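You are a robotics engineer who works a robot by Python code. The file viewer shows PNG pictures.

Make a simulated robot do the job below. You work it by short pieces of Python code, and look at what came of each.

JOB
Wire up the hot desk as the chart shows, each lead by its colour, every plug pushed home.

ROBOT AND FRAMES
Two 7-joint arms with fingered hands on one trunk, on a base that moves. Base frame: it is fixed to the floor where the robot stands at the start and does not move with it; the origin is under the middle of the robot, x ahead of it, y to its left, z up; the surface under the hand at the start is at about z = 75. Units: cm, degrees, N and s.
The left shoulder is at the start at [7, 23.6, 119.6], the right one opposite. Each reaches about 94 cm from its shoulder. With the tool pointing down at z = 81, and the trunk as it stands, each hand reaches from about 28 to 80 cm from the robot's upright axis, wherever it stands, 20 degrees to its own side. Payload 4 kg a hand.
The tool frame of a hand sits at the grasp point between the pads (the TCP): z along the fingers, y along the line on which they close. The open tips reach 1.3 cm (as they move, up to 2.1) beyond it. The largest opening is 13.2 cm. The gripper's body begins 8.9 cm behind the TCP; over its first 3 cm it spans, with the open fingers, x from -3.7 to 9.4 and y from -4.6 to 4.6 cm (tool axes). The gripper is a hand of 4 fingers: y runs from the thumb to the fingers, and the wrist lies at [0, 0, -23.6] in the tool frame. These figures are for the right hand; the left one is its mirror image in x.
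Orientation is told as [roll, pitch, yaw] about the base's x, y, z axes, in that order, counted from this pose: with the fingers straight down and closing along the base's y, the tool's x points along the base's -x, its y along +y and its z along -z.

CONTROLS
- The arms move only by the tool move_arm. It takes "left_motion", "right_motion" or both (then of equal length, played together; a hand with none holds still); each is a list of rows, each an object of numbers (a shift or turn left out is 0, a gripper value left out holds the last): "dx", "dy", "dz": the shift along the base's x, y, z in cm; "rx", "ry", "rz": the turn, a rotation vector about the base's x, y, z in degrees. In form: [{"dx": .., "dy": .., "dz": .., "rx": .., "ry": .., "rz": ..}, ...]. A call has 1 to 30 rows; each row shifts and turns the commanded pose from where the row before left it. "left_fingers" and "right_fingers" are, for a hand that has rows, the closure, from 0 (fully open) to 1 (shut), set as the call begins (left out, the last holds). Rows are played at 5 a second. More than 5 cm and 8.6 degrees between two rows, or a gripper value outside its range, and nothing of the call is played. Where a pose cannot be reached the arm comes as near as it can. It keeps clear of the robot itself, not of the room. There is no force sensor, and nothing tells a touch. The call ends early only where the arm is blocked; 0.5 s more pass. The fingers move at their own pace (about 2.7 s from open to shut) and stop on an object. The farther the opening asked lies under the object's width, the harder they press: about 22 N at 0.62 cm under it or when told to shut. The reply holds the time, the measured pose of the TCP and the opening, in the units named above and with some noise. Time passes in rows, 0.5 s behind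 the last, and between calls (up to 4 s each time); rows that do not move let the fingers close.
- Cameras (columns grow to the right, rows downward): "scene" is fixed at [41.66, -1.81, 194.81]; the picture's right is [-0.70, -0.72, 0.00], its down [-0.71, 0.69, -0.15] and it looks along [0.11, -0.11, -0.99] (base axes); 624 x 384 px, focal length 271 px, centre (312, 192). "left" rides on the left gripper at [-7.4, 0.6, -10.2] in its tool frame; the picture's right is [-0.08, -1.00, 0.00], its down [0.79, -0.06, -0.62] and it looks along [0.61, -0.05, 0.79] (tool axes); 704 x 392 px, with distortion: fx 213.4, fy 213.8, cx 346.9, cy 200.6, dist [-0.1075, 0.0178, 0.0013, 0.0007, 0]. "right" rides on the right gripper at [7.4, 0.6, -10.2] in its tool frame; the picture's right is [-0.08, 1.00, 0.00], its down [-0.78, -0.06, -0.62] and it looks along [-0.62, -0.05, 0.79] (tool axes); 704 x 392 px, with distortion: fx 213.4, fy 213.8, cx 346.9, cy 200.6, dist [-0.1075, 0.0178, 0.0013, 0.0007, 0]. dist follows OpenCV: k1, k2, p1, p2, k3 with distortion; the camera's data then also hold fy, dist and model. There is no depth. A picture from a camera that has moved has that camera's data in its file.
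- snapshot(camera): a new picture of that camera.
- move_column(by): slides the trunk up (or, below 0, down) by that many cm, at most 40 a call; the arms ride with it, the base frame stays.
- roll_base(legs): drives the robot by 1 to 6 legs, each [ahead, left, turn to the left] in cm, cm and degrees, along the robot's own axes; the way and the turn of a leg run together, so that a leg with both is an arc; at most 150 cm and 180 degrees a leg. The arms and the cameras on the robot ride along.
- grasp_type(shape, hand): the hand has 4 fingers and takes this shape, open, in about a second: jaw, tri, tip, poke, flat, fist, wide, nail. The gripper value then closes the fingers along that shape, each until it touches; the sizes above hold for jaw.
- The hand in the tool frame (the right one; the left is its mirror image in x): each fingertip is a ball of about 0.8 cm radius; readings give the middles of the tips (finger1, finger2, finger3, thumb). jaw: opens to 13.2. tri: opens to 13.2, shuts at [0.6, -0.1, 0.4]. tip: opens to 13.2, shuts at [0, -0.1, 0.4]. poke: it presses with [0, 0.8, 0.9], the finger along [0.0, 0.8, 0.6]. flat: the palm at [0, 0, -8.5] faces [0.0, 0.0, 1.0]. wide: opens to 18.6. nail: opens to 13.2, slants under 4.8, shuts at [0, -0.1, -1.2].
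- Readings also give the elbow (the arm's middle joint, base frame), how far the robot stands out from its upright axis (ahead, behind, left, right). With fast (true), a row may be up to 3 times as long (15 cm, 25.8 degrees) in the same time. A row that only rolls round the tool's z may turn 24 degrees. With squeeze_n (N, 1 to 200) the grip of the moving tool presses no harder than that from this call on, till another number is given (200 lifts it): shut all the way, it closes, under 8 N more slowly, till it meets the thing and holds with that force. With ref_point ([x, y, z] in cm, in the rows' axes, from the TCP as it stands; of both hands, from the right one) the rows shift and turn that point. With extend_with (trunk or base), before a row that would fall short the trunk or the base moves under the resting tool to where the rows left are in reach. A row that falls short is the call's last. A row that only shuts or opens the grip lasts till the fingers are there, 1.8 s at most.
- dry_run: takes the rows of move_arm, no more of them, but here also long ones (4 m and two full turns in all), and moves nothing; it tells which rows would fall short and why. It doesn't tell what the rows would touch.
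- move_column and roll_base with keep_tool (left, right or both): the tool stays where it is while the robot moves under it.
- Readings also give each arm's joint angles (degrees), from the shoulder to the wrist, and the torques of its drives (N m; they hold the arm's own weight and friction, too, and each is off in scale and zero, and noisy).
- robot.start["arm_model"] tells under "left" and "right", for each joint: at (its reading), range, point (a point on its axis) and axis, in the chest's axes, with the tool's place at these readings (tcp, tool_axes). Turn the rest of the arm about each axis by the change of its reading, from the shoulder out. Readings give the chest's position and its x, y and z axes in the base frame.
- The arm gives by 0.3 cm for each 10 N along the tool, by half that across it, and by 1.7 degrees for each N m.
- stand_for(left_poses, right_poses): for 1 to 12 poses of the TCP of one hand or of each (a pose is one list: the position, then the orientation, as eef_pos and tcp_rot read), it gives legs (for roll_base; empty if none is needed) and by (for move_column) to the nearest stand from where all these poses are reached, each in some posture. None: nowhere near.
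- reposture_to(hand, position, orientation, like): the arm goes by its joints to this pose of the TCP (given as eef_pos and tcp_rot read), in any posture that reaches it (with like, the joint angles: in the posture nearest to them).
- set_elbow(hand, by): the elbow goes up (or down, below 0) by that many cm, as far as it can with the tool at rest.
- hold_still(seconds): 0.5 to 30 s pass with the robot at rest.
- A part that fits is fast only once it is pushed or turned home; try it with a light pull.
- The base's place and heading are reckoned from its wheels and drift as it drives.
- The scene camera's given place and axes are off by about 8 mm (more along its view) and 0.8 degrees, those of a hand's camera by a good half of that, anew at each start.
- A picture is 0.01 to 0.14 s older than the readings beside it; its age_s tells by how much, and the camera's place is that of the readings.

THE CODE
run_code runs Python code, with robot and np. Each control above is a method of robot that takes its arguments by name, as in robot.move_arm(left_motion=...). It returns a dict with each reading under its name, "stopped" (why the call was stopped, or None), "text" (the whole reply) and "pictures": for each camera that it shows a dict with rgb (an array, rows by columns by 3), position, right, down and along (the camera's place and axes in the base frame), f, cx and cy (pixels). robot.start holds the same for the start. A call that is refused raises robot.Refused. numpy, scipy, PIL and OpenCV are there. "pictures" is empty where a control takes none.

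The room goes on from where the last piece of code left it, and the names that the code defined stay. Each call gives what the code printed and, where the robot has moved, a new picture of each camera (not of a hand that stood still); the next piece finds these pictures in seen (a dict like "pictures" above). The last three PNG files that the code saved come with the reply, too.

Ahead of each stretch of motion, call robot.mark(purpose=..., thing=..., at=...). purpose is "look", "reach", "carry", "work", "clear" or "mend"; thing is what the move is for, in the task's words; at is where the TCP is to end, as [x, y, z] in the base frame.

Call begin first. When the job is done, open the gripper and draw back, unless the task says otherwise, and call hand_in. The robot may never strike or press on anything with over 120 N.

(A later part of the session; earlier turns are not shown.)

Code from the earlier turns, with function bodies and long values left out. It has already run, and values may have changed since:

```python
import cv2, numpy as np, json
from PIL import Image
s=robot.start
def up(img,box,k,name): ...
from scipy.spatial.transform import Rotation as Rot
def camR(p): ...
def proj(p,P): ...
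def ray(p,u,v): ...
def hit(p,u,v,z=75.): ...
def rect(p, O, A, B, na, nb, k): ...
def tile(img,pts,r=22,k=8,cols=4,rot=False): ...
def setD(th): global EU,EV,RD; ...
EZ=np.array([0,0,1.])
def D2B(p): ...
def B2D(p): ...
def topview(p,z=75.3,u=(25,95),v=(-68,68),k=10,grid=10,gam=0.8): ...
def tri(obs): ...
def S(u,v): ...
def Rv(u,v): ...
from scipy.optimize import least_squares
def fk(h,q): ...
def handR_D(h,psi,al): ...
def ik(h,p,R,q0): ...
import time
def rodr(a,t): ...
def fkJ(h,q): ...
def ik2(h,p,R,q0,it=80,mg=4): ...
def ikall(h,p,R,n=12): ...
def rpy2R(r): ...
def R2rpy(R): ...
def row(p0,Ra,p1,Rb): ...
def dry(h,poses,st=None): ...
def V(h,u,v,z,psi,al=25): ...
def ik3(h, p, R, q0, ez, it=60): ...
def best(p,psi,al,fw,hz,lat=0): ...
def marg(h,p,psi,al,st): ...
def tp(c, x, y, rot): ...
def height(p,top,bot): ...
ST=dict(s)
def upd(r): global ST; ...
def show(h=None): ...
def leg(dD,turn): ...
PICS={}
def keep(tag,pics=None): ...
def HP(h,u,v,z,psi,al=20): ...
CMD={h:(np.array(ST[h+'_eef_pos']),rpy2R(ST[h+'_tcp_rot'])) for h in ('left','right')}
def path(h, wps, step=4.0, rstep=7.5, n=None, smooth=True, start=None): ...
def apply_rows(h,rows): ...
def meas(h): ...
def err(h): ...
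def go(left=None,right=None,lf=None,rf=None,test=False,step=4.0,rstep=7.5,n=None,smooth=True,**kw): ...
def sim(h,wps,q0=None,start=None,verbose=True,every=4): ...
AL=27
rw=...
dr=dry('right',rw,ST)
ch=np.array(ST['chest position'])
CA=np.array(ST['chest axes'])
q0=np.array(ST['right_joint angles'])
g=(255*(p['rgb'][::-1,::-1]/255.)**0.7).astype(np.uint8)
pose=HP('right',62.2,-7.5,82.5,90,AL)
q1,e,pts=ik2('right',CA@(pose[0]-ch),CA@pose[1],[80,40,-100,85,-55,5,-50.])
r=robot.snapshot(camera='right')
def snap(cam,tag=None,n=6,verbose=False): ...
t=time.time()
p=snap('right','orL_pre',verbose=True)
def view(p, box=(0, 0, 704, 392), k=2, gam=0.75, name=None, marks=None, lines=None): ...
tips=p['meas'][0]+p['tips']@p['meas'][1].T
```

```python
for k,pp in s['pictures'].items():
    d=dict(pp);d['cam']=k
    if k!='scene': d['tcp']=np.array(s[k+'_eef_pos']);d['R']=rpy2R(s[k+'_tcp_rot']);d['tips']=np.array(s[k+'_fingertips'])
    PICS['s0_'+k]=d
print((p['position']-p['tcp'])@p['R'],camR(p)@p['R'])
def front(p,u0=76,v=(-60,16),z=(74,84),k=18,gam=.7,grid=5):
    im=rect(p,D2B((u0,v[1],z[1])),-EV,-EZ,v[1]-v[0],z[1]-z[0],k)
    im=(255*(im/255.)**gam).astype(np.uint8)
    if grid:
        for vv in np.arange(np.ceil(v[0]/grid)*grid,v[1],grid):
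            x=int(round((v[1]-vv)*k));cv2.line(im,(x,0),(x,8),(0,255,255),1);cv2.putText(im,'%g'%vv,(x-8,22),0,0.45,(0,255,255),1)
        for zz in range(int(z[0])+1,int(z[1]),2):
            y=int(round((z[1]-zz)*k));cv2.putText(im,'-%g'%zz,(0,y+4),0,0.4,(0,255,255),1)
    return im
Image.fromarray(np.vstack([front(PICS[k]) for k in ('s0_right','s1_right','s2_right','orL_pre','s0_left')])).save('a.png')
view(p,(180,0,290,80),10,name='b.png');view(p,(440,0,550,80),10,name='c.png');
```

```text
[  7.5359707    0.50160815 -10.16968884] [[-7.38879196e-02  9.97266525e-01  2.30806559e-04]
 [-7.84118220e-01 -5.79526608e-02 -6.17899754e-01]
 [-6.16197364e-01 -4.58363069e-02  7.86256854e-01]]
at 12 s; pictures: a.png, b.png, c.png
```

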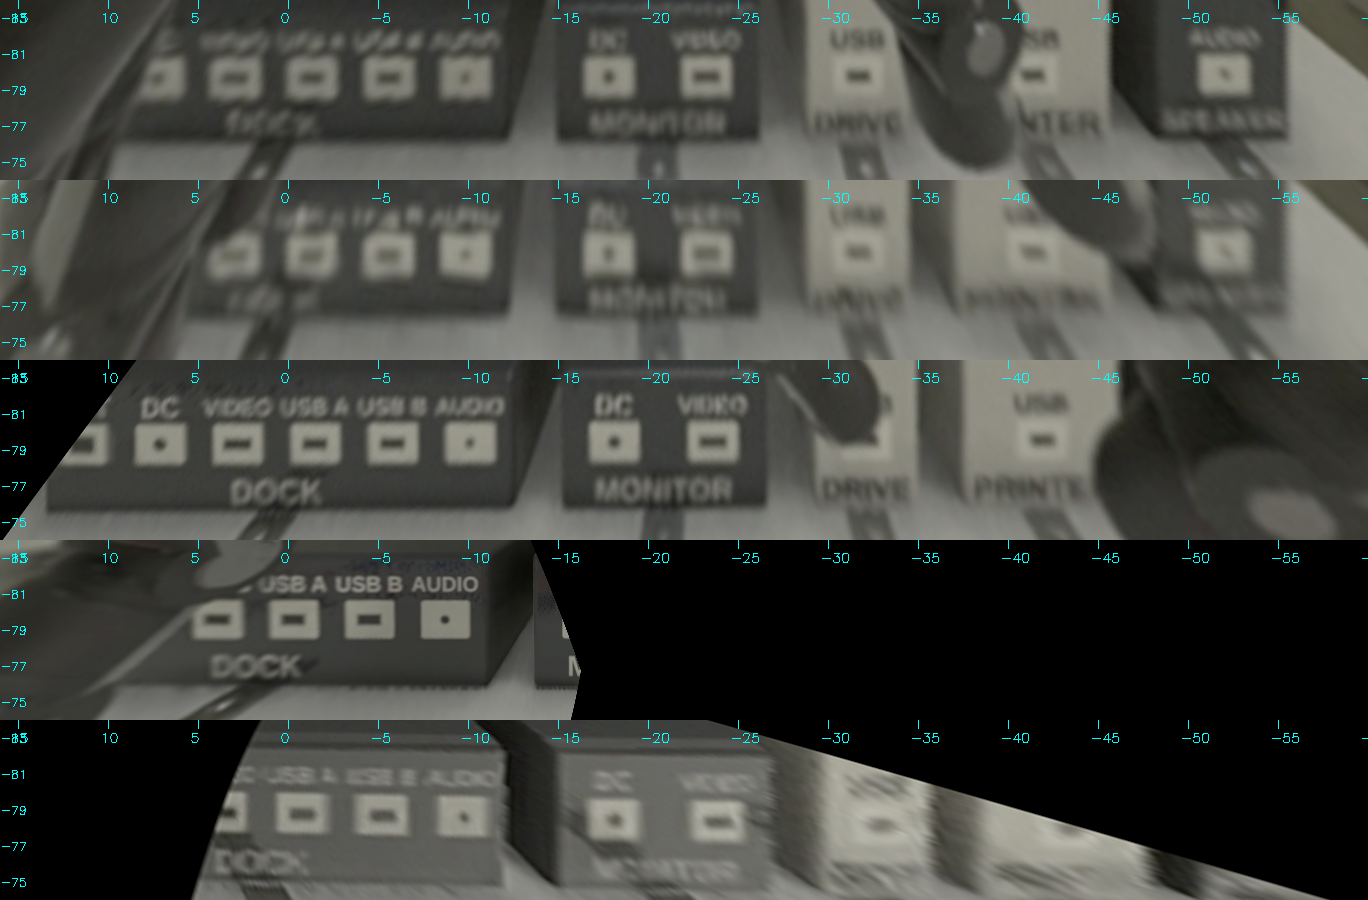

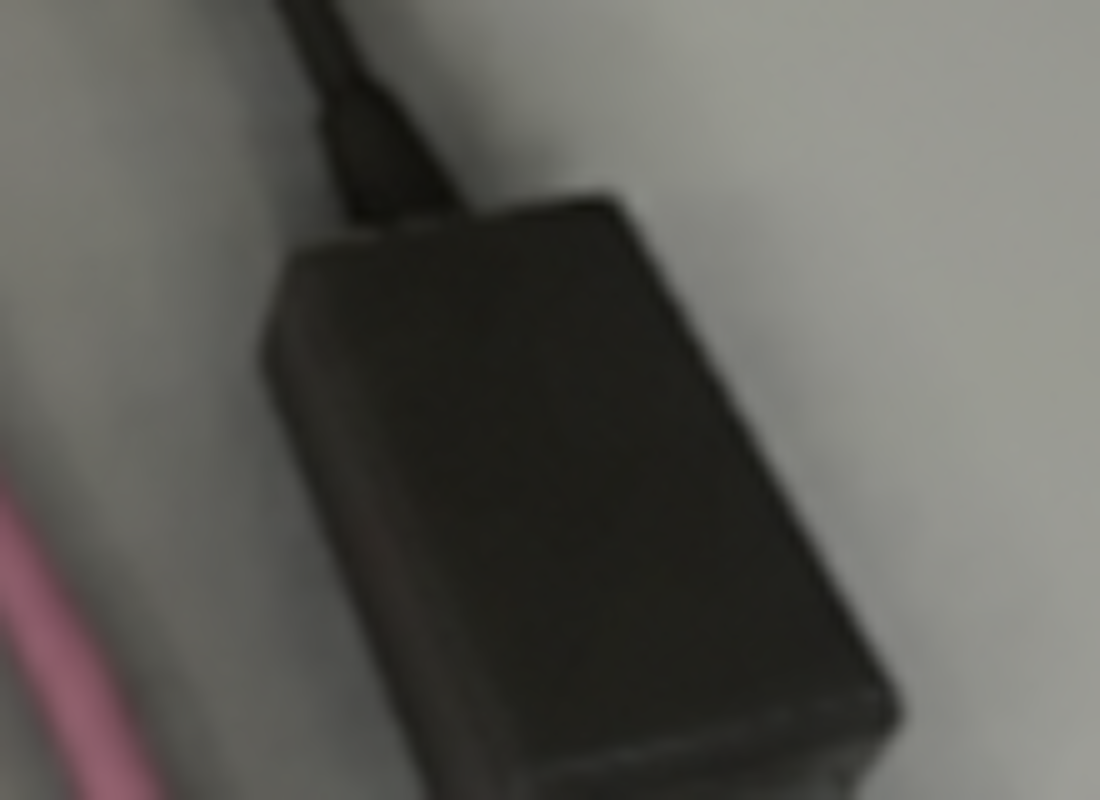

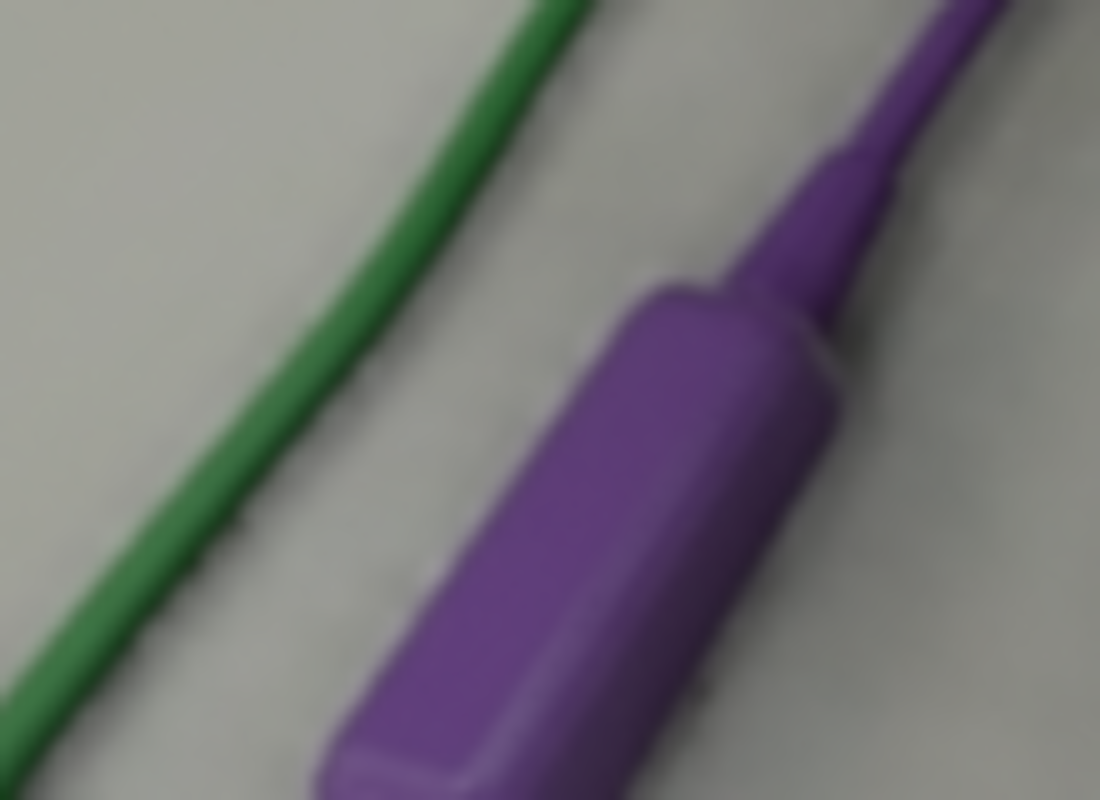

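```python
from scipy.ndimage import map_coordinates, gaussian_filter
from scipy.spatial import ConvexHull
MOUNT={'left':np.zeros(6),'right':np.zeros(6)}   # dt (cm), dr (deg) in camera axes
def cal(p,m=None,ex=None):
    m=MOUNT[p['cam']] if m is None else m
    R=camR(p);pos=np.asarray(p['position'],float)+m[:3]@R
    R=cv2.Rodrigues(np.radians(m[3:]))[0].T@R
    if ex is not None:   # extra: shift and turn (about the camera) in base axes
        pos=pos+ex[:3];R=R@cv2.Rodrigues(np.radians(ex[3:]))[0].T
    d=dict(p);d['position']=pos;d['right'],d['down'],d['along']=R;return d
def rbox(L,W,H,r,re=None):
    # body: front face at x=0, rear at -L; long edges rounded r, ends rounded re
    re=r*.4 if re is None else re;V=[]
    for x,ins in ((0,re),(-re*.3,re*.3),(-re,0),(-L+re,0),(-L+re*.3,re*.3),(-L,re)):
        for sy,sz,a0 in ((1,1,0),(-1,1,90),(-1,-1,180),(1,-1,270)):
            for a in np.radians(a0+np.array([0,30,60,90.])):
                V.append((x,sy*(W/2-r)+(r-ins)*np.cos(a),sz*(H/2-r)+(r-ins)*np.sin(a)))
    return np.array(V)
def cone(x0,x1,r0,r1):
    a=np.arange(12)*np.pi/6
    return np.vstack([np.c_[np.full(12,x),r*np.cos(a),r*np.sin(a)] for x,r in ((x0,r0),(x1,r1))])
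def inhull(pts,q,mg=0):
    E=ConvexHull(pts).equations;return (q@E[:,:2].T+E[:,2]).max(1)<mg
def hull_samples(uv,ds=1.0):
    hv=ConvexHull(uv).vertices;I=[];J=[];Wt=[];N=[]
    seg=[(i,j,np.linalg.norm(uv[j]-uv[i])) for i,j in zip(hv,np.roll(hv,-1))];acc=ds/2
    for i,j,l in seg:
        while acc<l:
            t=(uv[j]-uv[i])/l;I.append(i);J.append(j);Wt.append(acc/l);N.append((t[1],-t[0]));acc+=ds
        acc-=l
    return np.array(I),np.array(J),np.array(Wt),np.array(N)
def edge_find(F,q,N,rad=2.5,pol=0,thr=2.0):
    # F: HxWxC feature; pol=-1: falls outward (first channel)
    t=np.arange(-rad-.5,rad+.51,.125);X=q[:,None,:]+t[None,:,None]*N[:,None,:]
    pr=np.stack([map_coordinates(F[...,c],[X[...,1],X[...,0]],order=3,mode='nearest',prefilter=False) for c in range(F.shape[2])],-1)
    g=(pr[:,8:]-pr[:,:-8]);tt=t[4:-4]
    G=np.linalg.norm(g,axis=-1) if pol==0 else g[...,0]*pol
    k=(G*np.exp(-.5*(tt/(rad*1.2))**2)).argmax(1);ar=np.arange(len(q))
    for _ in range(8):
        k=np.clip(k,1,len(tt)-2);k=k+(G[ar,k+1]>G[ar,k])*1-((G[ar,k-1]>G[ar,k])&(G[ar,k+1]<=G[ar,k]))*1
    ok=(k>0)&(k<len(tt)-1);k=np.clip(k,1,len(tt)-2)
    a,b,c=G[ar,k-1],G[ar,k],G[ar,k+1];off=tt[k]+.125*np.clip(.5*(a-c)/np.minimum(a-2*b+c,-1e-9),-1,1)
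    ok&=(b>thr)&(q[:,0]>2)&(q[:,1]>2)&(q[:,0]<F.shape[1]-3)&(q[:,1]<F.shape[0]-3)
    return off,ok,b
def feat(p,kind):
    key='F_'+kind
    if key not in p:
        im=p.get('rgbf',p['rgb']).astype(np.float32)
        p[key]=(im@np.array([.3,.59,.11],np.float32))[...,None] if kind=='luma' else im
    return p[key]
def blob(p,C,A,B,half=(1.9,1.6),k=15):
    # centre of the dark hole near C on the plane (A,B) -> picture pixel
    g=dict(p);g['rgb']=feat(p,'luma')[...,0]
    im=rect(g,C-A*half[0]-B*half[1],A,B,2*half[0],2*half[1],k)
    d=gaussian_filter(im,(.55*k,.7*k))-gaussian_filter(im,(.14*k,.25*k))
    ring=sum(np.roll(gaussian_filter(im,2),(int(a*k),int(b*k)),(0,1)) for a,b in((.7,0),(-.7,0),(.7,.8),(-.7,.8),(.7,-.8),(-.7,-.8)))/6
    sc_=ring-gaussian_filter(im,(.14*k,.25*k));sc_[:int(.8*k)]=-99;sc_[-int(.8*k):]=-99;sc_[:,:int(.9*k)]=-99;sc_[:,-int(.9*k):]=-99
    y,x=np.unravel_index(sc_.argmax(),sc_.shape)
    Y,X=np.mgrid[:im.shape[0],:im.shape[1]]
    for _ in range(5):
        m=(abs(X-x)<.95*k)&(abs(Y-y)<.6*k);w=np.maximum(np.percentile(im[m],75)-im,0)*m;w=np.maximum(w-.25*w.max(),0)
        x=(w*X).sum()/w.sum();y=(w*Y).sum()/w.sum()
    return proj(p,C+A*(x/k-half[0])+B*(y/k-half[1]))
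SV={'dNET':11.4,'dDC':7.1,'dVID':2.8,'dUA':-1.4,'dUB':-5.7,'dAUD':-10,'mDC':-17.9,'mVID':-23.4,'drv':-31.7,'prn':-41.5,'spk':-52}
vis={'s0_right':(['dVID','dUA','dUB','dAUD','mDC','mVID','drv','spk'],0,79.7),'s1_right':(['dUA','dUB','dAUD','mDC','mVID','drv','prn','spk'],0,79.9),'s2_right':(['dDC','dVID','dUA','dUB','dAUD','mDC','mVID','prn'],-.1,79.4),'orL_pre':(['dVID','dUA','dUB','dAUD'],1.2,79.6),'s0_left':(['dUA','dUB','dAUD','mDC','mVID'],.2,78.7)}
OBS=[]
for k,(ns,dv,z) in vis.items():
    for n in ns: OBS.append((k,n,blob(PICS[k],D2B((76,SV[n]+dv,z)),-EV,-EZ)))
ims=[]
for k in vis:
    q=dict(PICS[k]);im=front(q,grid=0)
    for kk,n,uv in OBS:
        if kk==k:
            r_=B2D(ray(q,*uv));o=B2D(q['position']);X=o+r_*(76-o[0])/r_[0];cv2.circle(im,(int(round((16-X[1])*18)),int(round((84-X[2])*18))),2,(255,0,0),-1)
    ims.append(im)
Image.fromarray(np.vstack(ims)).save('a.png')
```

```text
at 12 s; pictures: a.png
```

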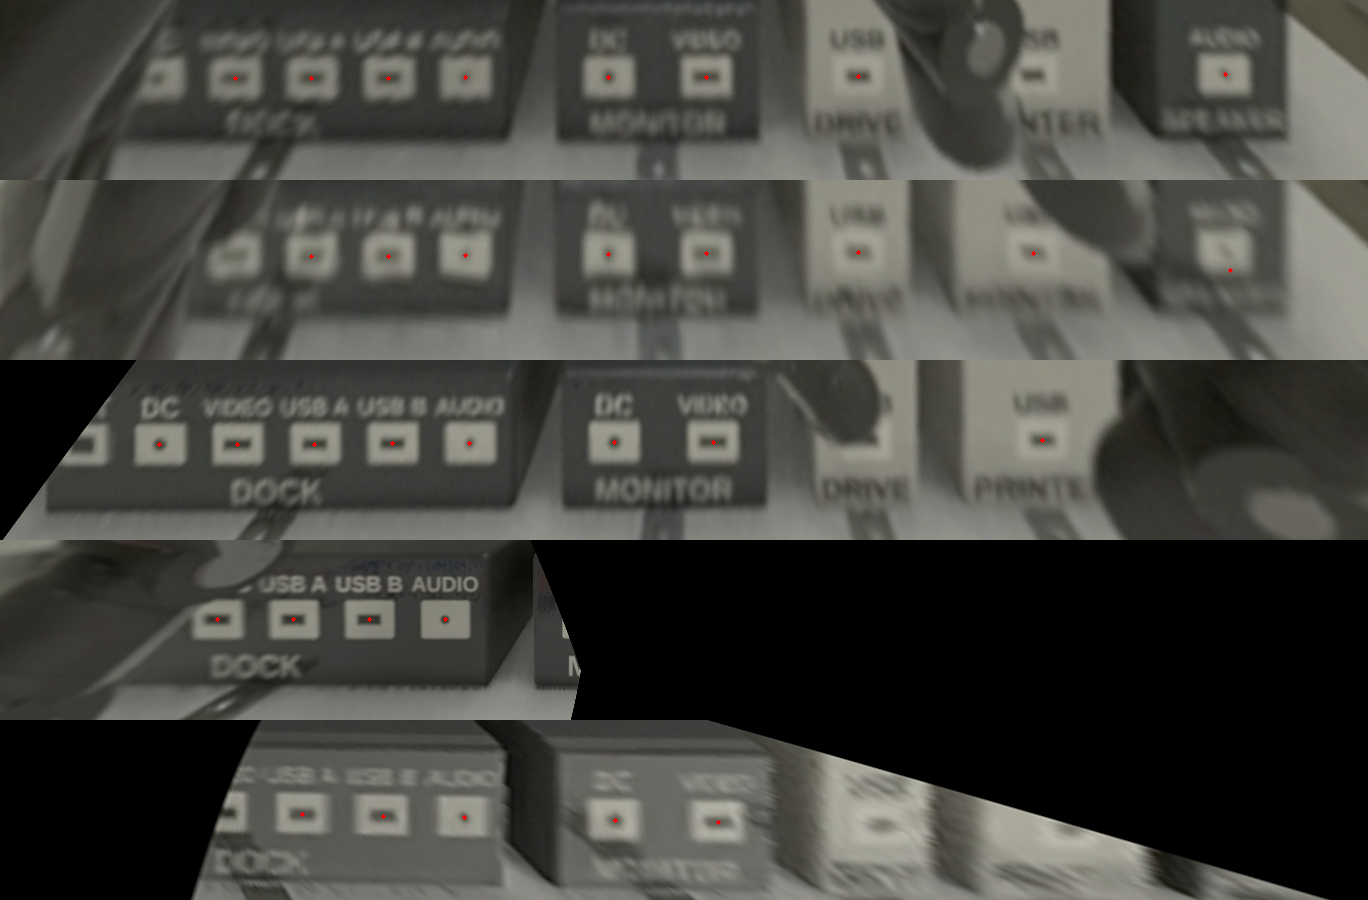

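```python
OBS=[o for o in OBS if (o[0],o[1])!=('s1_right','spk')]
DIM={'DC':[2.7,1.25,1.25],'USB':[2.8,1.65,.95],'VID':[2.8,2.1,1.1],'NET':[2.7,1.45,1.3],'AUD':[2.8,1.1,1.1]}
RAD={'DC':.33,'USB':.12,'VID':.12,'NET':.15,'AUD':.33}
NOSE={'DC':[1.0,.55,.55],'USB':[1.1,1.2,.45],'VID':[1.0,1.4,.45],'NET':[1.5,1.15,.8],'AUD':[1.4,.35,.35]}
TYPE={'or':'DC','pur':'DC','red':'DC','pink':'USB','wh':'USB','black':'VID','blue':'NET','yel':'NET','green':'AUD'}
PL={'orL':[62.4,-6.2,90],'orR':[62.3,-60.6,-90],'purR':[53.1,-14.4,-103],'purL':[73.2,58,103],'blackR':[66.6,-15.2,-90],'blackL':[65.6,50.2,90],'pinkR':[67.4,-41,-85],'pinkL':[60,33.8,92],'blueL':[57.2,13.3,90],'blueR':[57,-46.5,-90],'greenR':[50.5,-27.3,-90],'greenL':[49.6,53.9,92],'redL':[41.3,18.2,90],'redR':[41.1,-36.5,-90],'yelL':[32.2,19.3,90],'yelR':[32.3,-47.5,-90],'whL':[35.6,34.4,90],'whR':[36.7,-34.5,-90]}
ty=lambda n:TYPE[n[:-1]]
def Rz(d): c,s_=np.cos(np.radians(d)),np.sin(np.radians(d));return np.array([[c,-s_,0],[s_,c,0],[0,0,1.]])
def parts(t,dim=None):
    L,W,H=dim if dim is not None else DIM[t];ln,wn,hn=NOSE[t]
    body=rbox(L,W,H,RAD[t])+[L/2,0,0]
    nose=(cone(0,ln,wn/2,wn/2) if t in('DC','AUD') else rbox(ln,wn,hn,.05)+[ln,0,0])+[L/2,0,0]
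    boot=cone(-L/2,-L/2-1.3,min(H/2,.42),.25)
    return body,nose,boot
def ontable(x,t,zt,dim=None):
    H=(dim if dim is not None else DIM[t])[2];return D2B((x[0],x[1],zt+H/2)),RD@Rz(x[2])
def sil(p,t,pose,dim=None,ds=1.0,mg=1.2):
    body,nose,boot=[proj(p,pose[0]+V_@pose[1].T) for V_ in parts(t,dim)]
    I,J,Wt,N=hull_samples(body,ds);q=body[I]*(1-Wt[:,None])+body[J]*Wt[:,None]
    ok=~inhull(boot,q,mg)
    return I[ok],J[ok],Wt[ok],N[ok],q[ok]
def shiftfit(F,q,N,R_=6):
    gx=np.stack([cv2.Sobel(F[...,c],cv2.CV_32F,1,0,ksize=3) for c in range(F.shape[2])],-1);gy=np.stack([cv2.Sobel(F[...,c],cv2.CV_32F,0,1,ksize=3) for c in range(F.shape[2])],-1)
    best=(-1,None)
    for dx in np.arange(-R_,R_+.1,.5):
        for dy in np.arange(-R_,R_+.1,.5):
            X=(q+[dx,dy]).astype(np.float32)
            a=cv2.remap(gx,X[None,:,0],X[None,:,1],cv2.INTER_LINEAR)[0].reshape(len(q),-1);b=cv2.remap(gy,X[None,:,0],X[None,:,1],cv2.INTER_LINEAR)[0].reshape(len(q),-1)
            v=np.linalg.norm((a*N[:,:1]+b*N[:,1:]).mean(0))
            if v>best[0]:best=(v,np.array([dx,dy]))
    return best[1]
pv={'s0_right':['orL','orR','purR','blackR','pinkR','blueR','greenR','redL','yelL','pinkL','blackL'],
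's1_right':['orL','orR','purR','blackR','pinkR','blueR','blueL','greenR','pinkL','blackL'],
's2_right':['orL','orR','blackR','pinkR','blueR','greenR'],
'orL_pre':['orL','purR','blackR','blueL','redL','pinkL'],
's0_left':['orL','purR','blackR','pinkR','blueR','blueL','greenR','greenL','redL','redR','yelL','pinkL'],
's1_left':['orL','purR','purL','blackR','blackL','pinkR','blueR','blueL','greenR','redL','redR','yelL','pinkL']}
SH={};tiles=[]
for k,ns in pv.items():
    for n in ns:
        q=PICS[k];pose=ontable(PL[n],ty(n),75.0);I,J,Wt,N,uv=sil(q,ty(n),pose)
        near=k=='orL_pre' and n in('purR','blackR')
        SH[k,n]=shiftfit(feat(q,'rgb'),uv,N,22 if near else 10 if k=='orL_pre' else 6)
        c=uv.mean(0)+SH[k,n];r_=48 if near else 16
        im=view(q,(c[0]-r_,c[1]-r_,c[0]+r_,c[1]+r_),4,marks=[],lines=[np.array([a,a+.1]) for a in uv+SH[k,n]]);tiles.append(cv2.resize(im,(128,128)))
while len(tiles)%10:tiles.append(tiles[0]*0)
Image.fromarray(np.vstack([np.hstack(tiles[i:i+10]) for i in range(0,len(tiles),10)])).save('a.png')
```

```text
at 12 s; pictures: a.png
```

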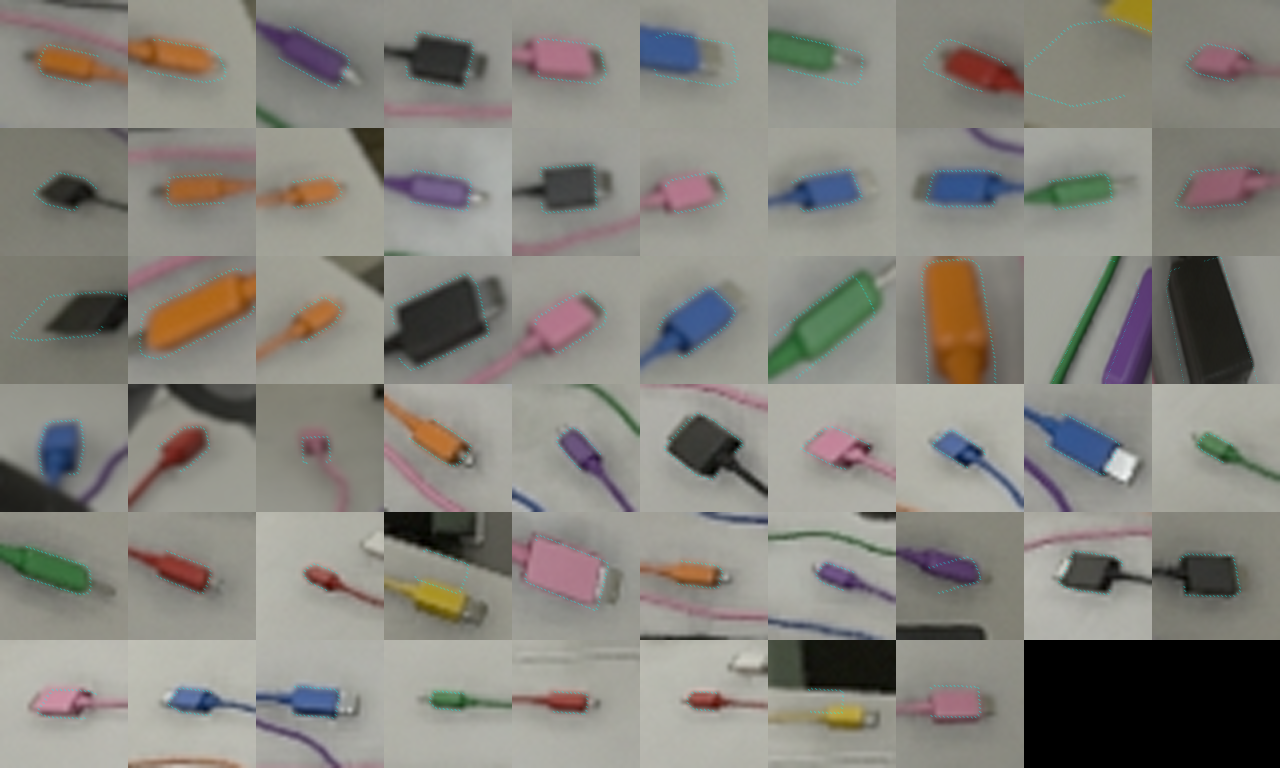

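```python
bad={('s0_right',n) for n in('blueR','greenR','redL','yelL','orR')}|{('s1_right','blackL'),('orL_pre','purR'),('s0_left','yelL'),('s1_left','yelL'),('s1_left','purL'),('s2_right','orL')}
COBS=[(k,n,proj(PICS[k],ontable(PL[n],ty(n),75.)[0])+SH[k,n]) for (k,n) in SH if (k,n) not in bad]
class Par:
    def __init__(s_): s_.ix={};s_.x=[];s_.x0=[];s_.sig=[]
    def add(s_,n,v,sig,v0=None):
        v=np.atleast_1d(v).astype(float);s_.ix[n]=slice(len(s_.x),len(s_.x)+len(v));s_.x=np.r_[s_.x,v];s_.x0=np.r_[s_.x0,v if v0 is None else np.zeros(len(v))+v0];s_.sig=np.r_[s_.sig,np.zeros(len(v))+sig]
    def g(s_,n,x=None): return (s_.x if x is None else x)[s_.ix[n]]
PA=Par()
for h in MOUNT:PA.add(h,np.zeros(6),[.4,.4,.4,.45,.45,.45])
PA.add('base0',np.zeros(3),[.3,.3,.3]);PA.add('zt',75,1);PA.add('face',[76,0,78.7],[2,1,2])
for n in SV:PA.add(n,[SV[n]],2)
for n in PL:PA.add(n,PL[n],[2,2,8])
for t_ in DIM:PA.add(t_,DIM[t_],.2)
for k in pv:PA.add('ex'+k,np.zeros(6),[.04,.04,.04,.04,.04,.04])
def camx(k,x):
    q=PICS[k];d=cal(q,PA.g(q['cam'],x),PA.g('ex'+k,x))
    if k.startswith('s0'):
        b=PA.g('base0',x);Rb=Rz(b[2]);d['position']=Rb@d['position']+[b[0],b[1],0];d['right'],d['down'],d['along']=camR(d)@Rb.T
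    return d
def sockx(n,x):
    f=PA.g('face',x);v=PA.g(n,x)[0];return D2B((f[0]-np.radians(f[1])*v,v,f[2]))
def res1(x):
    C={k:camx(k,x) for k in pv};r=[(x-PA.x0)/PA.sig]
    for k,n,uv in OBS:r.append((proj(C[k],sockx(n,x))-uv)/.25)
    for k,n,uv in COBS:r.append((proj(C[k],ontable(PA.g(n,x),ty(n),PA.g('zt',x)[0],PA.g(ty(n),x))[0])-uv)/.8)
    return np.concatenate(r)
r=least_squares(res1,PA.x,loss='soft_l1',f_scale=2);PA.x=r.x
def rep(r,names):
    cov=np.sqrt(np.diag(np.linalg.inv(r.jac.T@r.jac)))
    for n in names:print(n,PA.g(n).round(2),'+-',cov[PA.ix[n]].round(2))
rep(r,['left','right','base0','zt','face']+list(SV))
e=r.fun[len(PA.x):];print(np.sqrt(np.mean(e[:2*len(OBS)]**2))*.25,np.sqrt(np.mean(e[2*len(OBS):]**2))*.8)
pv['s0_left'].remove('yelL');pv['s1_left'].remove('yelL');pv['s0_right'].remove('yelL')
for it in range(4):
    ED=[]
    for k,ns in pv.items():
        C=camx(k,PA.x)
        for n in ns:
            t_=ty(n);dim=PA.g(t_);pose=ontable(PA.g(n),t_,PA.g('zt')[0],dim);I,J,Wt,N,uv=sil(C,t_,pose,dim,ds=1.5)
            off,ok,b=edge_find(feat(PICS[k],'rgb'),uv,N,rad=3 if it<2 else 1.5,thr=6)
            ED.append((k,n,I[ok],J[ok],Wt[ok,None],N[ok],(uv+N*off[:,None])[ok]))
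    def res2(x):
        C={k:camx(k,x) for k in pv};r=[(x-PA.x0)/PA.sig];B={t_:parts(t_,PA.g(t_,x))[0] for t_ in DIM}
        for k,n,uv in OBS:r.append((proj(C[k],sockx(n,x))-uv)/.2)
        for k,n,I,J,Wt,N,m in ED:
            po=ontable(PA.g(n,x),ty(n),PA.g('zt',x)[0],PA.g(ty(n),x));b=B[ty(n)]
            r.append(((proj(C[k],po[0]+b[I]@po[1].T)*(1-Wt)+proj(C[k],po[0]+b[J]@po[1].T)*Wt-m)*N).sum(1)/.6)
        return np.concatenate(r)
    r=least_squares(res2,PA.x,loss='soft_l1',f_scale=1,max_nfev=8,x_scale=PA.sig);PA.x=r.x
    e=r.fun[len(PA.x):];print(it,np.sqrt(np.mean(e[:2*len(OBS)]**2))*.2,np.median(abs(e[2*len(OBS):]))*.6)
rep(r,['left','right','base0','zt','face']+list(SV)+list(DIM)+['orL','blackR','purR','pinkR']+['ex'+k for k in pv])
```

```text
left [-0.19 -0.03 -0.15  0.22  0.36  0.21] +- [0.19 0.21 0.27 0.22 0.16 0.18]
right [ 0.26 -0.27 -0.76 -0.1   0.1   0.36] +- [0.08 0.2  0.14 0.1  0.16 0.14]
base0 [-0.06  0.02  0.12] +- [0.08 0.11 0.08]
zt [75.02] +- [0.24]
face [76.14 -0.18 79.35] +- [0.1  0.19 0.23]
dNET [11.4] +- [2.]
dDC [8.35] +- [0.14]
dVID [3.95] +- [0.13]
dUA [-0.42] +- [0.12]
dUB [-4.82] +- [0.11]
dAUD [-9.18] +- [0.11]
mDC [-17.38] +- [0.11]
mVID [-22.96] +- [0.11]
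drv [-31.63] +- [0.13]
prn [-41.61] +- [0.14]
spk [-52.51] +- [0.19]
0.06943816766976034 0.5554389224078718
0 0.11464211127628897 0.23879783923089196
1 0.11194535922233931 0.17064032726115255
2 0.07154794601485452 0.13952672285309628
3 0.0770350697285111 0.13932144696889967
left [-0.23 -0.28 -0.1   0.13  0.36  0.38] +- [0.15 0.16 0.23 0.11 0.12 0.14]
right [ 0.32 -0.23 -0.83 -0.05 -0.09  0.54] +- [0.05 0.19 0.13 0.06 0.13 0.12]
base0 [0.07 0.12 0.06] +- [0.07 0.07 0.05]
zt [75.06] +- [0.24]
face [76.33 -0.4  79.28] +- [0.08 0.16 0.24]
dNET [11.4] +- [2.]
dDC [8.4] +- [0.12]
dVID [3.99] +- [0.11]
dUA [-0.41] +- [0.1]
dUB [-4.82] +- [0.1]
dAUD [-9.21] +- [0.09]
mDC [-17.42] +- [0.09]
mVID [-23.03] +- [0.1]
drv [-31.74] +- [0.11]
prn [-41.75] +- [0.12]
spk [-52.73] +- [0.15]
DC [2.55 1.19 1.2 ] +- [0.03 0.01 0.02]
USB [2.77 1.4  1.14] +- [0.07 0.03 0.05]
VID [2.68 2.05 1.18] +- [0.02 0.02 0.03]
NET [2.53 1.44 1.38] +- [0.06 0.02 0.04]
AUD [2.8  1.09 1.09] +- [0.2  0.02 0.08]
orL [62.81 -5.7  89.45] +- [0.06 0.07 0.56]
blackR [ 67.07 -14.79 -89.12] +- [0.05 0.07 0.34]
purR [  53.56  -13.95 -103.62] +- [0.05 0.06 0.46]
pinkR [ 67.94 -40.93 -89.51] +- [0.09 0.11 1.46]
exs0_right [-0.02  0.01 -0.   -0.    0.04  0.01] +- [0.04 0.04 0.03 0.03 0.05 0.04]
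exs1_right [ 0.02  0.01  0.02 -0.01 -0.05  0.07] +- [0.04 0.03 0.04 0.03 0.06 0.04]
exs2_right [-0.01 -0.02 -0.04 -0.    0.01 -0.01] +- [0.04 0.04 0.04 0.04 0.04 0.04]
exorL_pre [-0.   -0.01  0.01  0.01  0.03 -0.14] +- [0.04 0.04 0.04 0.04 0.05 0.06]
exs0_left [ 0.02 -0.01  0.04 -0.03 -0.01  0.01] +- [0.05 0.04 0.05 0.04 0.04 0.04]
exs1_left [-0.01  0.02 -0.04  0.02  0.   -0.01] +- [0.04 0.04 0.06 0.04 0.04 0.04]
at 12 s; pictures: none, as the robot has not moved
```

```python
for h in MOUNT:MOUNT[h]=PA.g(h).copy()
# nominal camera-in-tool from all pictures so far
NOM={}
for h,sg in (('right',1),('left',-1)):
    ks=[k for k in PICS if PICS[k]['cam']==h]
    t_=[(PICS[k]['position']-PICS[k].get('meas',(PICS[k]['tcp'],))[0])@PICS[k]['R'] for k in ks]
    R_=Rot.from_matrix([camR(PICS[k])@PICS[k].get('meas',(0,PICS[k]['R']))[1] for k in ks]).mean().as_matrix()
    print(h,np.round(t_,2),R_.round(4));NOM[h]=(np.array([7.4*sg,.55,-10.18]),R_)
def toolpose(p):
    t_,R_=NOM[p['cam']];R=camR(p).T@R_;return np.asarray(p['position'])-R@t_,R
def ball(c,P,r):
    d=P-c['position'];d/=np.linalg.norm(d);a=np.cross(d,EZ);a/=np.linalg.norm(a);b=np.cross(d,a);t=np.linspace(0,2*np.pi,33)
    return proj(c,P+r*(np.cos(t)[:,None]*a+np.sin(t)[:,None]*b))
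p=PICS['orL_pre'];c=cal(p);T=toolpose(p)
view(p,(280,160,440,230),8,name='a.png',lines=[ball(c,T[0]+T[1]@t_,.8) for t_ in p['tips']])
p=PICS['s1_right'];c=cal(p);T=toolpose(p)
view(p,(190,120,540,250),4,name='b.png',lines=[ball(c,T[0]+T[1]@t_,.8) for t_ in p['tips']])
p=PICS['s1_left'];c=cal(p);T=toolpose(p)
view(p,(170,120,520,250),4,name='c.png',lines=[ball(c,T[0]+T[1]@t_,.8) for t_ in p['tips']]);
```

```text
right [[  7.39   0.48 -10.25]
 [  7.38   0.52 -10.02]
 [  7.6    0.38 -10.09]
 [  7.33   0.47 -10.25]] [[-7.630e-02  9.971e-01 -9.000e-04]
 [-7.848e-01 -6.060e-02 -6.167e-01]
 [-6.150e-01 -4.630e-02  7.872e-01]]
left [[ -7.33   0.49 -10.46]
 [ -7.43   0.54 -10.15]
 [ -7.33   0.51 -10.02]] [[-7.740e-02 -9.970e-01  4.000e-04]
 [ 7.845e-01 -6.120e-02 -6.171e-01]
 [ 6.152e-01 -4.740e-02  7.869e-01]]
at 12 s; pictures: a.png, b.png, c.png
```

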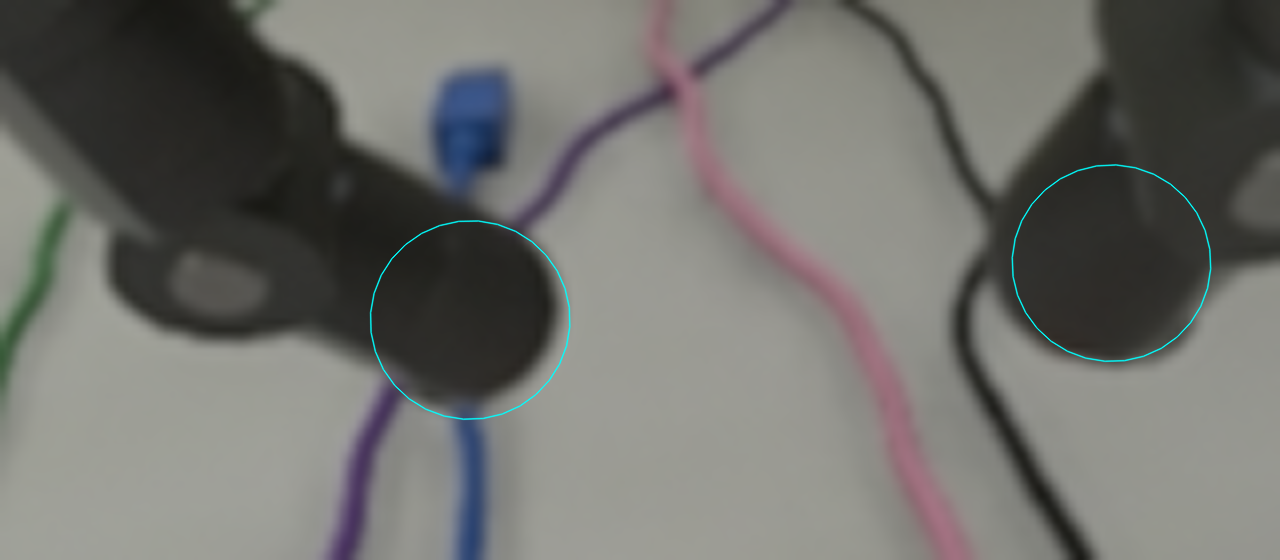

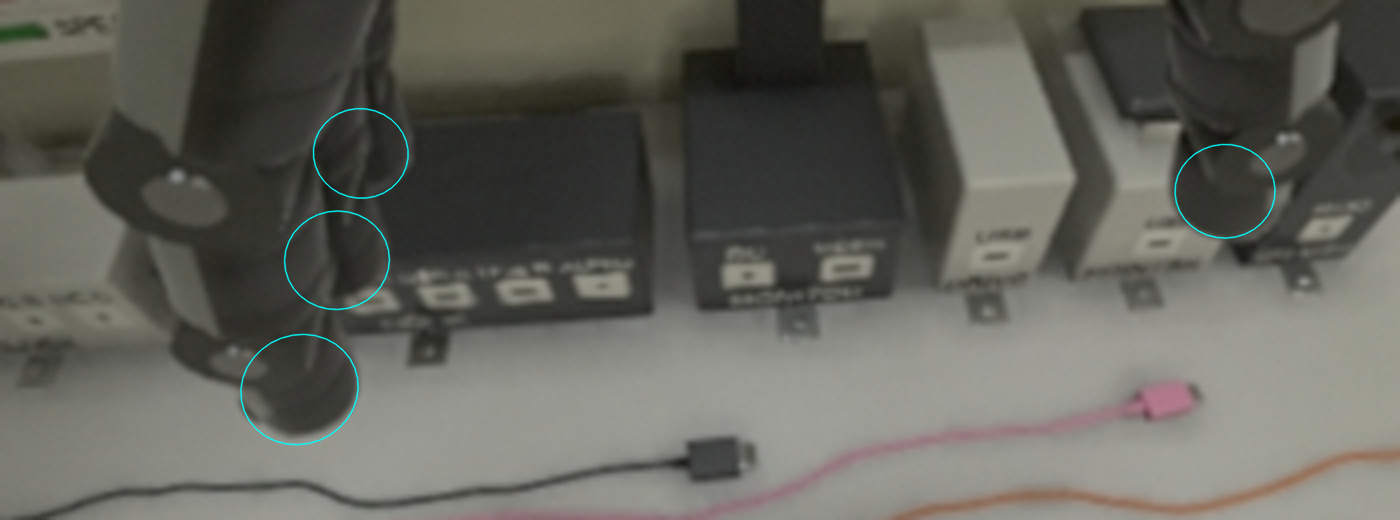

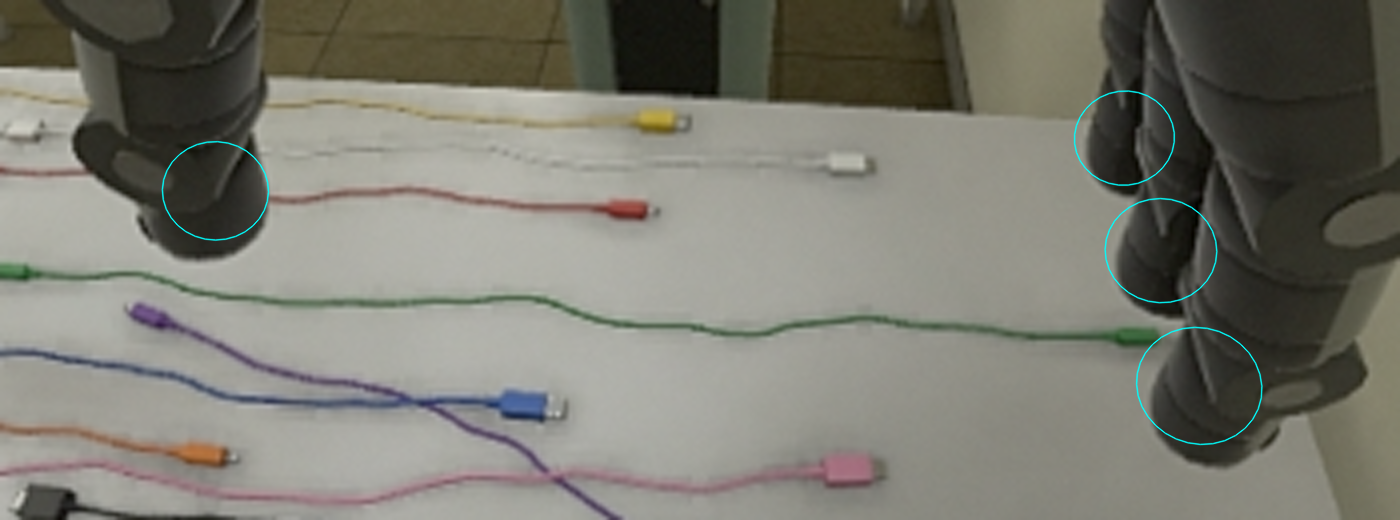

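```python
ZT=float(PA.g('zt')[0])
for t_ in DIM:DIM[t_]=PA.g(t_).tolist()
for n in PL:PL[n]=PA.g(n).tolist()
for n in SV:SV[n]=float(PA.g(n)[0])
FACE=PA.g('face').copy()
c=cal(PICS['orL_pre'])
im=topview(c,z=ZT+.2,u=(49,70),v=(-16,4),k=45,grid=2)
def tv(X,u1=70,v1=4,k=45):return (int((v1-X[1])*k),int((u1-X[0])*k))
po=ontable(PL['orL'],'DC',ZT);V_=B2D(po[0]+parts('DC')[0]@po[1].T);hv=ConvexHull(V_[:,:2]).vertices
cv2.polylines(im,[np.array([tv(x) for x in V_[hv]])],True,(255,0,0),1)
Image.fromarray(im).save('a.png')
print(B2D(toolpose(PICS['orL_pre'])[0]),B2D(CMD['right'][0]))
```

```text
[62.2435149  -7.60773599 82.44579786] [62.2 -7.5 82.5]
at 12 s; pictures: a.png
```

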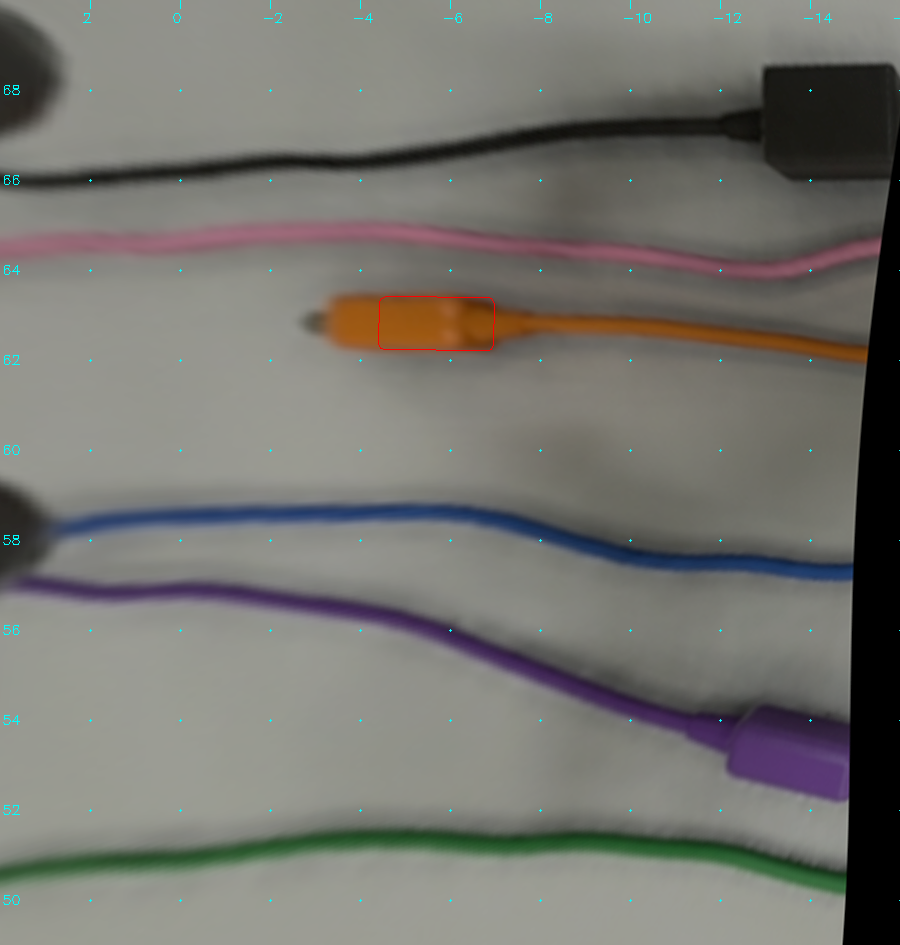

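```python
PINCH=np.array([0,0,.46])
def GP(h,u,v,z,psi,al=33,roll=2.5,far=False):
    # pose of the hand with the pinch's middle at desk point (u,v,z)
    R=handR_D(h,psi,al)
    if far:R=R@np.diag([-1.,-1,1])
    f=np.array([np.cos(np.radians(psi)),np.sin(np.radians(psi)),0]);sg=np.sign(np.cross(f,R[:,1])[2])
    R=RD@Rot.from_rotvec(f*sg*roll,degrees=True).as_matrix()@R
    return D2B((u,v,z))-R@PINCH,R
def clo(w): return 1-(w+.04)/13.2
ZG=ZT+.99
w=[GP('right',61.9,-2.6,78.2,89.5),GP('right',61.9,-2.6,ZG+.02,89.5),GP('right',62.75,-3.6,ZG+.02,89.5),GP('right',62.81,-6.35,ZG,89.5)]
go(right=w+[GP('right',62.5,-5,81,85),GP('right',63,6,81,30),GP('right',74,8.4,79.6,0)],test=True)
rows=path('right',w[:1],step=1.0)+path('right',w[1:],step=.6,start=w[0],smooth=False);print(len(rows))
def play(h,rows,f=None,**kw):
    a={h+'_fingers':float(f)} if f is not None else {}
    r=upd(robot.move_arm(**{h+'_motion':rows},**a,**kw));apply_rows(h,rows);print(h,'err',*err(h),'w',ST[h+'_grip_width'])
    return r
robot.mark(purpose='reach',thing="orange lead's left plug",at=w[-1][0].tolist())
play('right',rows,clo(1.85))
p=snap('right','orL_low');c=cal(p);T=toolpose(p);print(B2D(T[0]-CMD['right'][0]).round(2),B2D(Rot.from_matrix(T[1]@CMD['right'][1].T).as_rotvec(degrees=True)).round(2),ST['right_fingertips'],ST['right_joint torques']);show('right')
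def outline(c,t,pose,dim=None):
    o=[]
    for V_ in parts(t,dim):
        uv=proj(c,pose[0]+V_@pose[1].T);hv=ConvexHull(uv).vertices;o.append(uv[np.r_[hv,hv[0]]])
    return o
view(p,(290,140,410,240),10,name='a.png',lines=[ball(c,T[0]+T[1]@p['tips'][i],r_) for i,r_ in((1,.8),(3,.95))]+outline(c,'DC',ontable(PL['orL'],'DC',ZT)));
```

```text
15 rows; every row is in reach
right fingertips at the last pose, as now bent (base frame): [[73.4, -4.6, 80.2], [73.7, -12.8, 79.7], [77.1, -5.9, 82.7], [72.0, -17.7, 79.6]]
18
right err [-0.1  -0.01  0.15] [0.24 0.09 0.19] w 1.92
[0.15 0.03 0.28] [ 0.25 -0.02  0.1 ] [[2.35, 10.32, -1.19], [0.0, 1.69, 0.45], [-2.25, 10.11, -1.03], [-0.07, -2.04, 0.4]] [15.06, 5.88, 6.79, 0.45, 0.14, -0.13, 0.05]
right D [62.72 -6.61 76.58] rpy [3.1, -33.2, 69.8] w 1.92 q [58.4, 55.6, -88.0, 85.6, -51.4, 15.4, -63.2] el [ 40. -33. 117.]
at 16 s; pictures: scene, right, a.png
```

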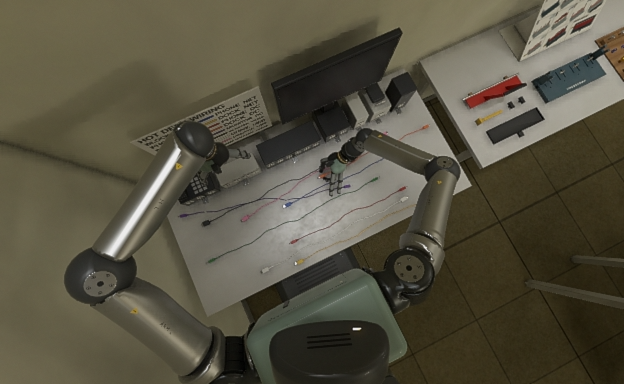

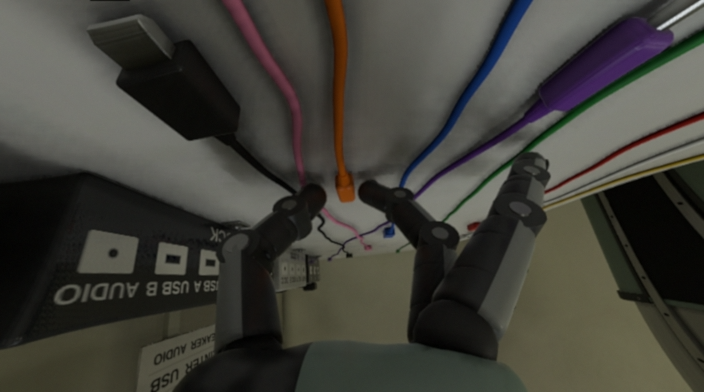

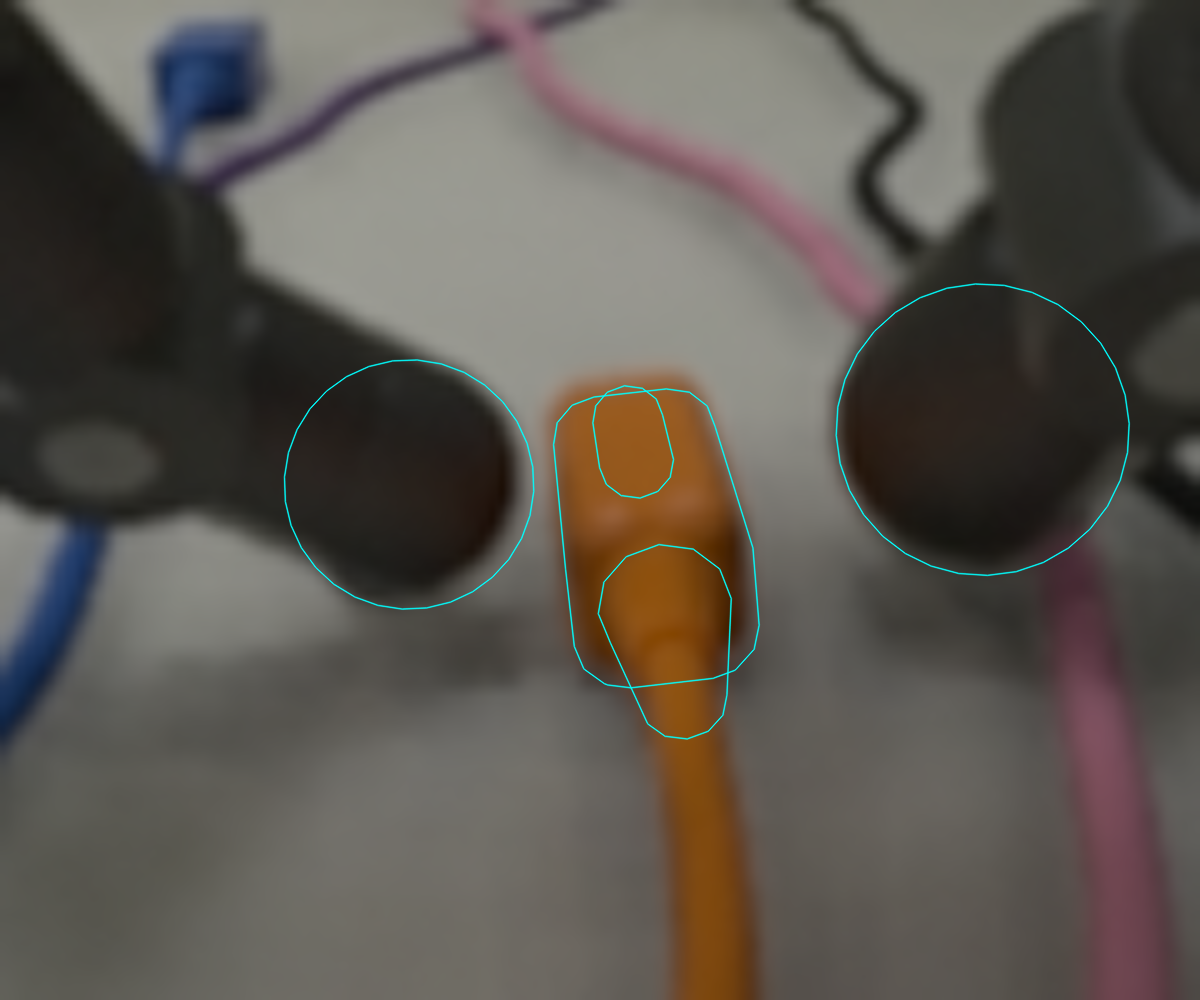

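```python
print(seen['right']['position'],p['position'])
im=topview(c,z=ZT+.2,u=(56,70),v=(-16,6),k=50,grid=2)
for i,r_ in((1,.75),(3,.92)):
    X=B2D(T[0]+T[1]@p['tips'][i]);print(X.round(2));cv2.circle(im,tv(X,70,6,50),int(r_*50),(255,0,0),1)
Image.fromarray(im).save('a.png')
view(p,(270,130,370,240),10,name='b.png',gam=.5)
def fkw(h,q=None):
    ch=np.array(ST['chest position']);CA=np.array(ST['chest axes']);P,R,pts,J=fkJ(h,np.array(ST[h+'_joint angles']) if q is None else q);return P@CA+ch,CA.T@R,J,CA
P,R,J,CA=fkw('right');print(B2D(P),B2D(fkw('right',PICS['orL_pre']['q'])[0]))
print('torque per 10 N up',(J[2]*10/100).round(2))
```

```text
[ 53.68 -36.95  81.19] [ 53.68 -36.95  81.19]
[61.27 -6.31 76.41]
[65.   -6.3  76.33]
[62.55087334 -6.45081644 76.9169272 ] [61.86071142 -7.45522428 82.78930673]
torque per 10 N up [4.15 0.01 3.41 1.37 0.65 1.19 0.  ]
at 16 s; pictures: a.png, b.png
```

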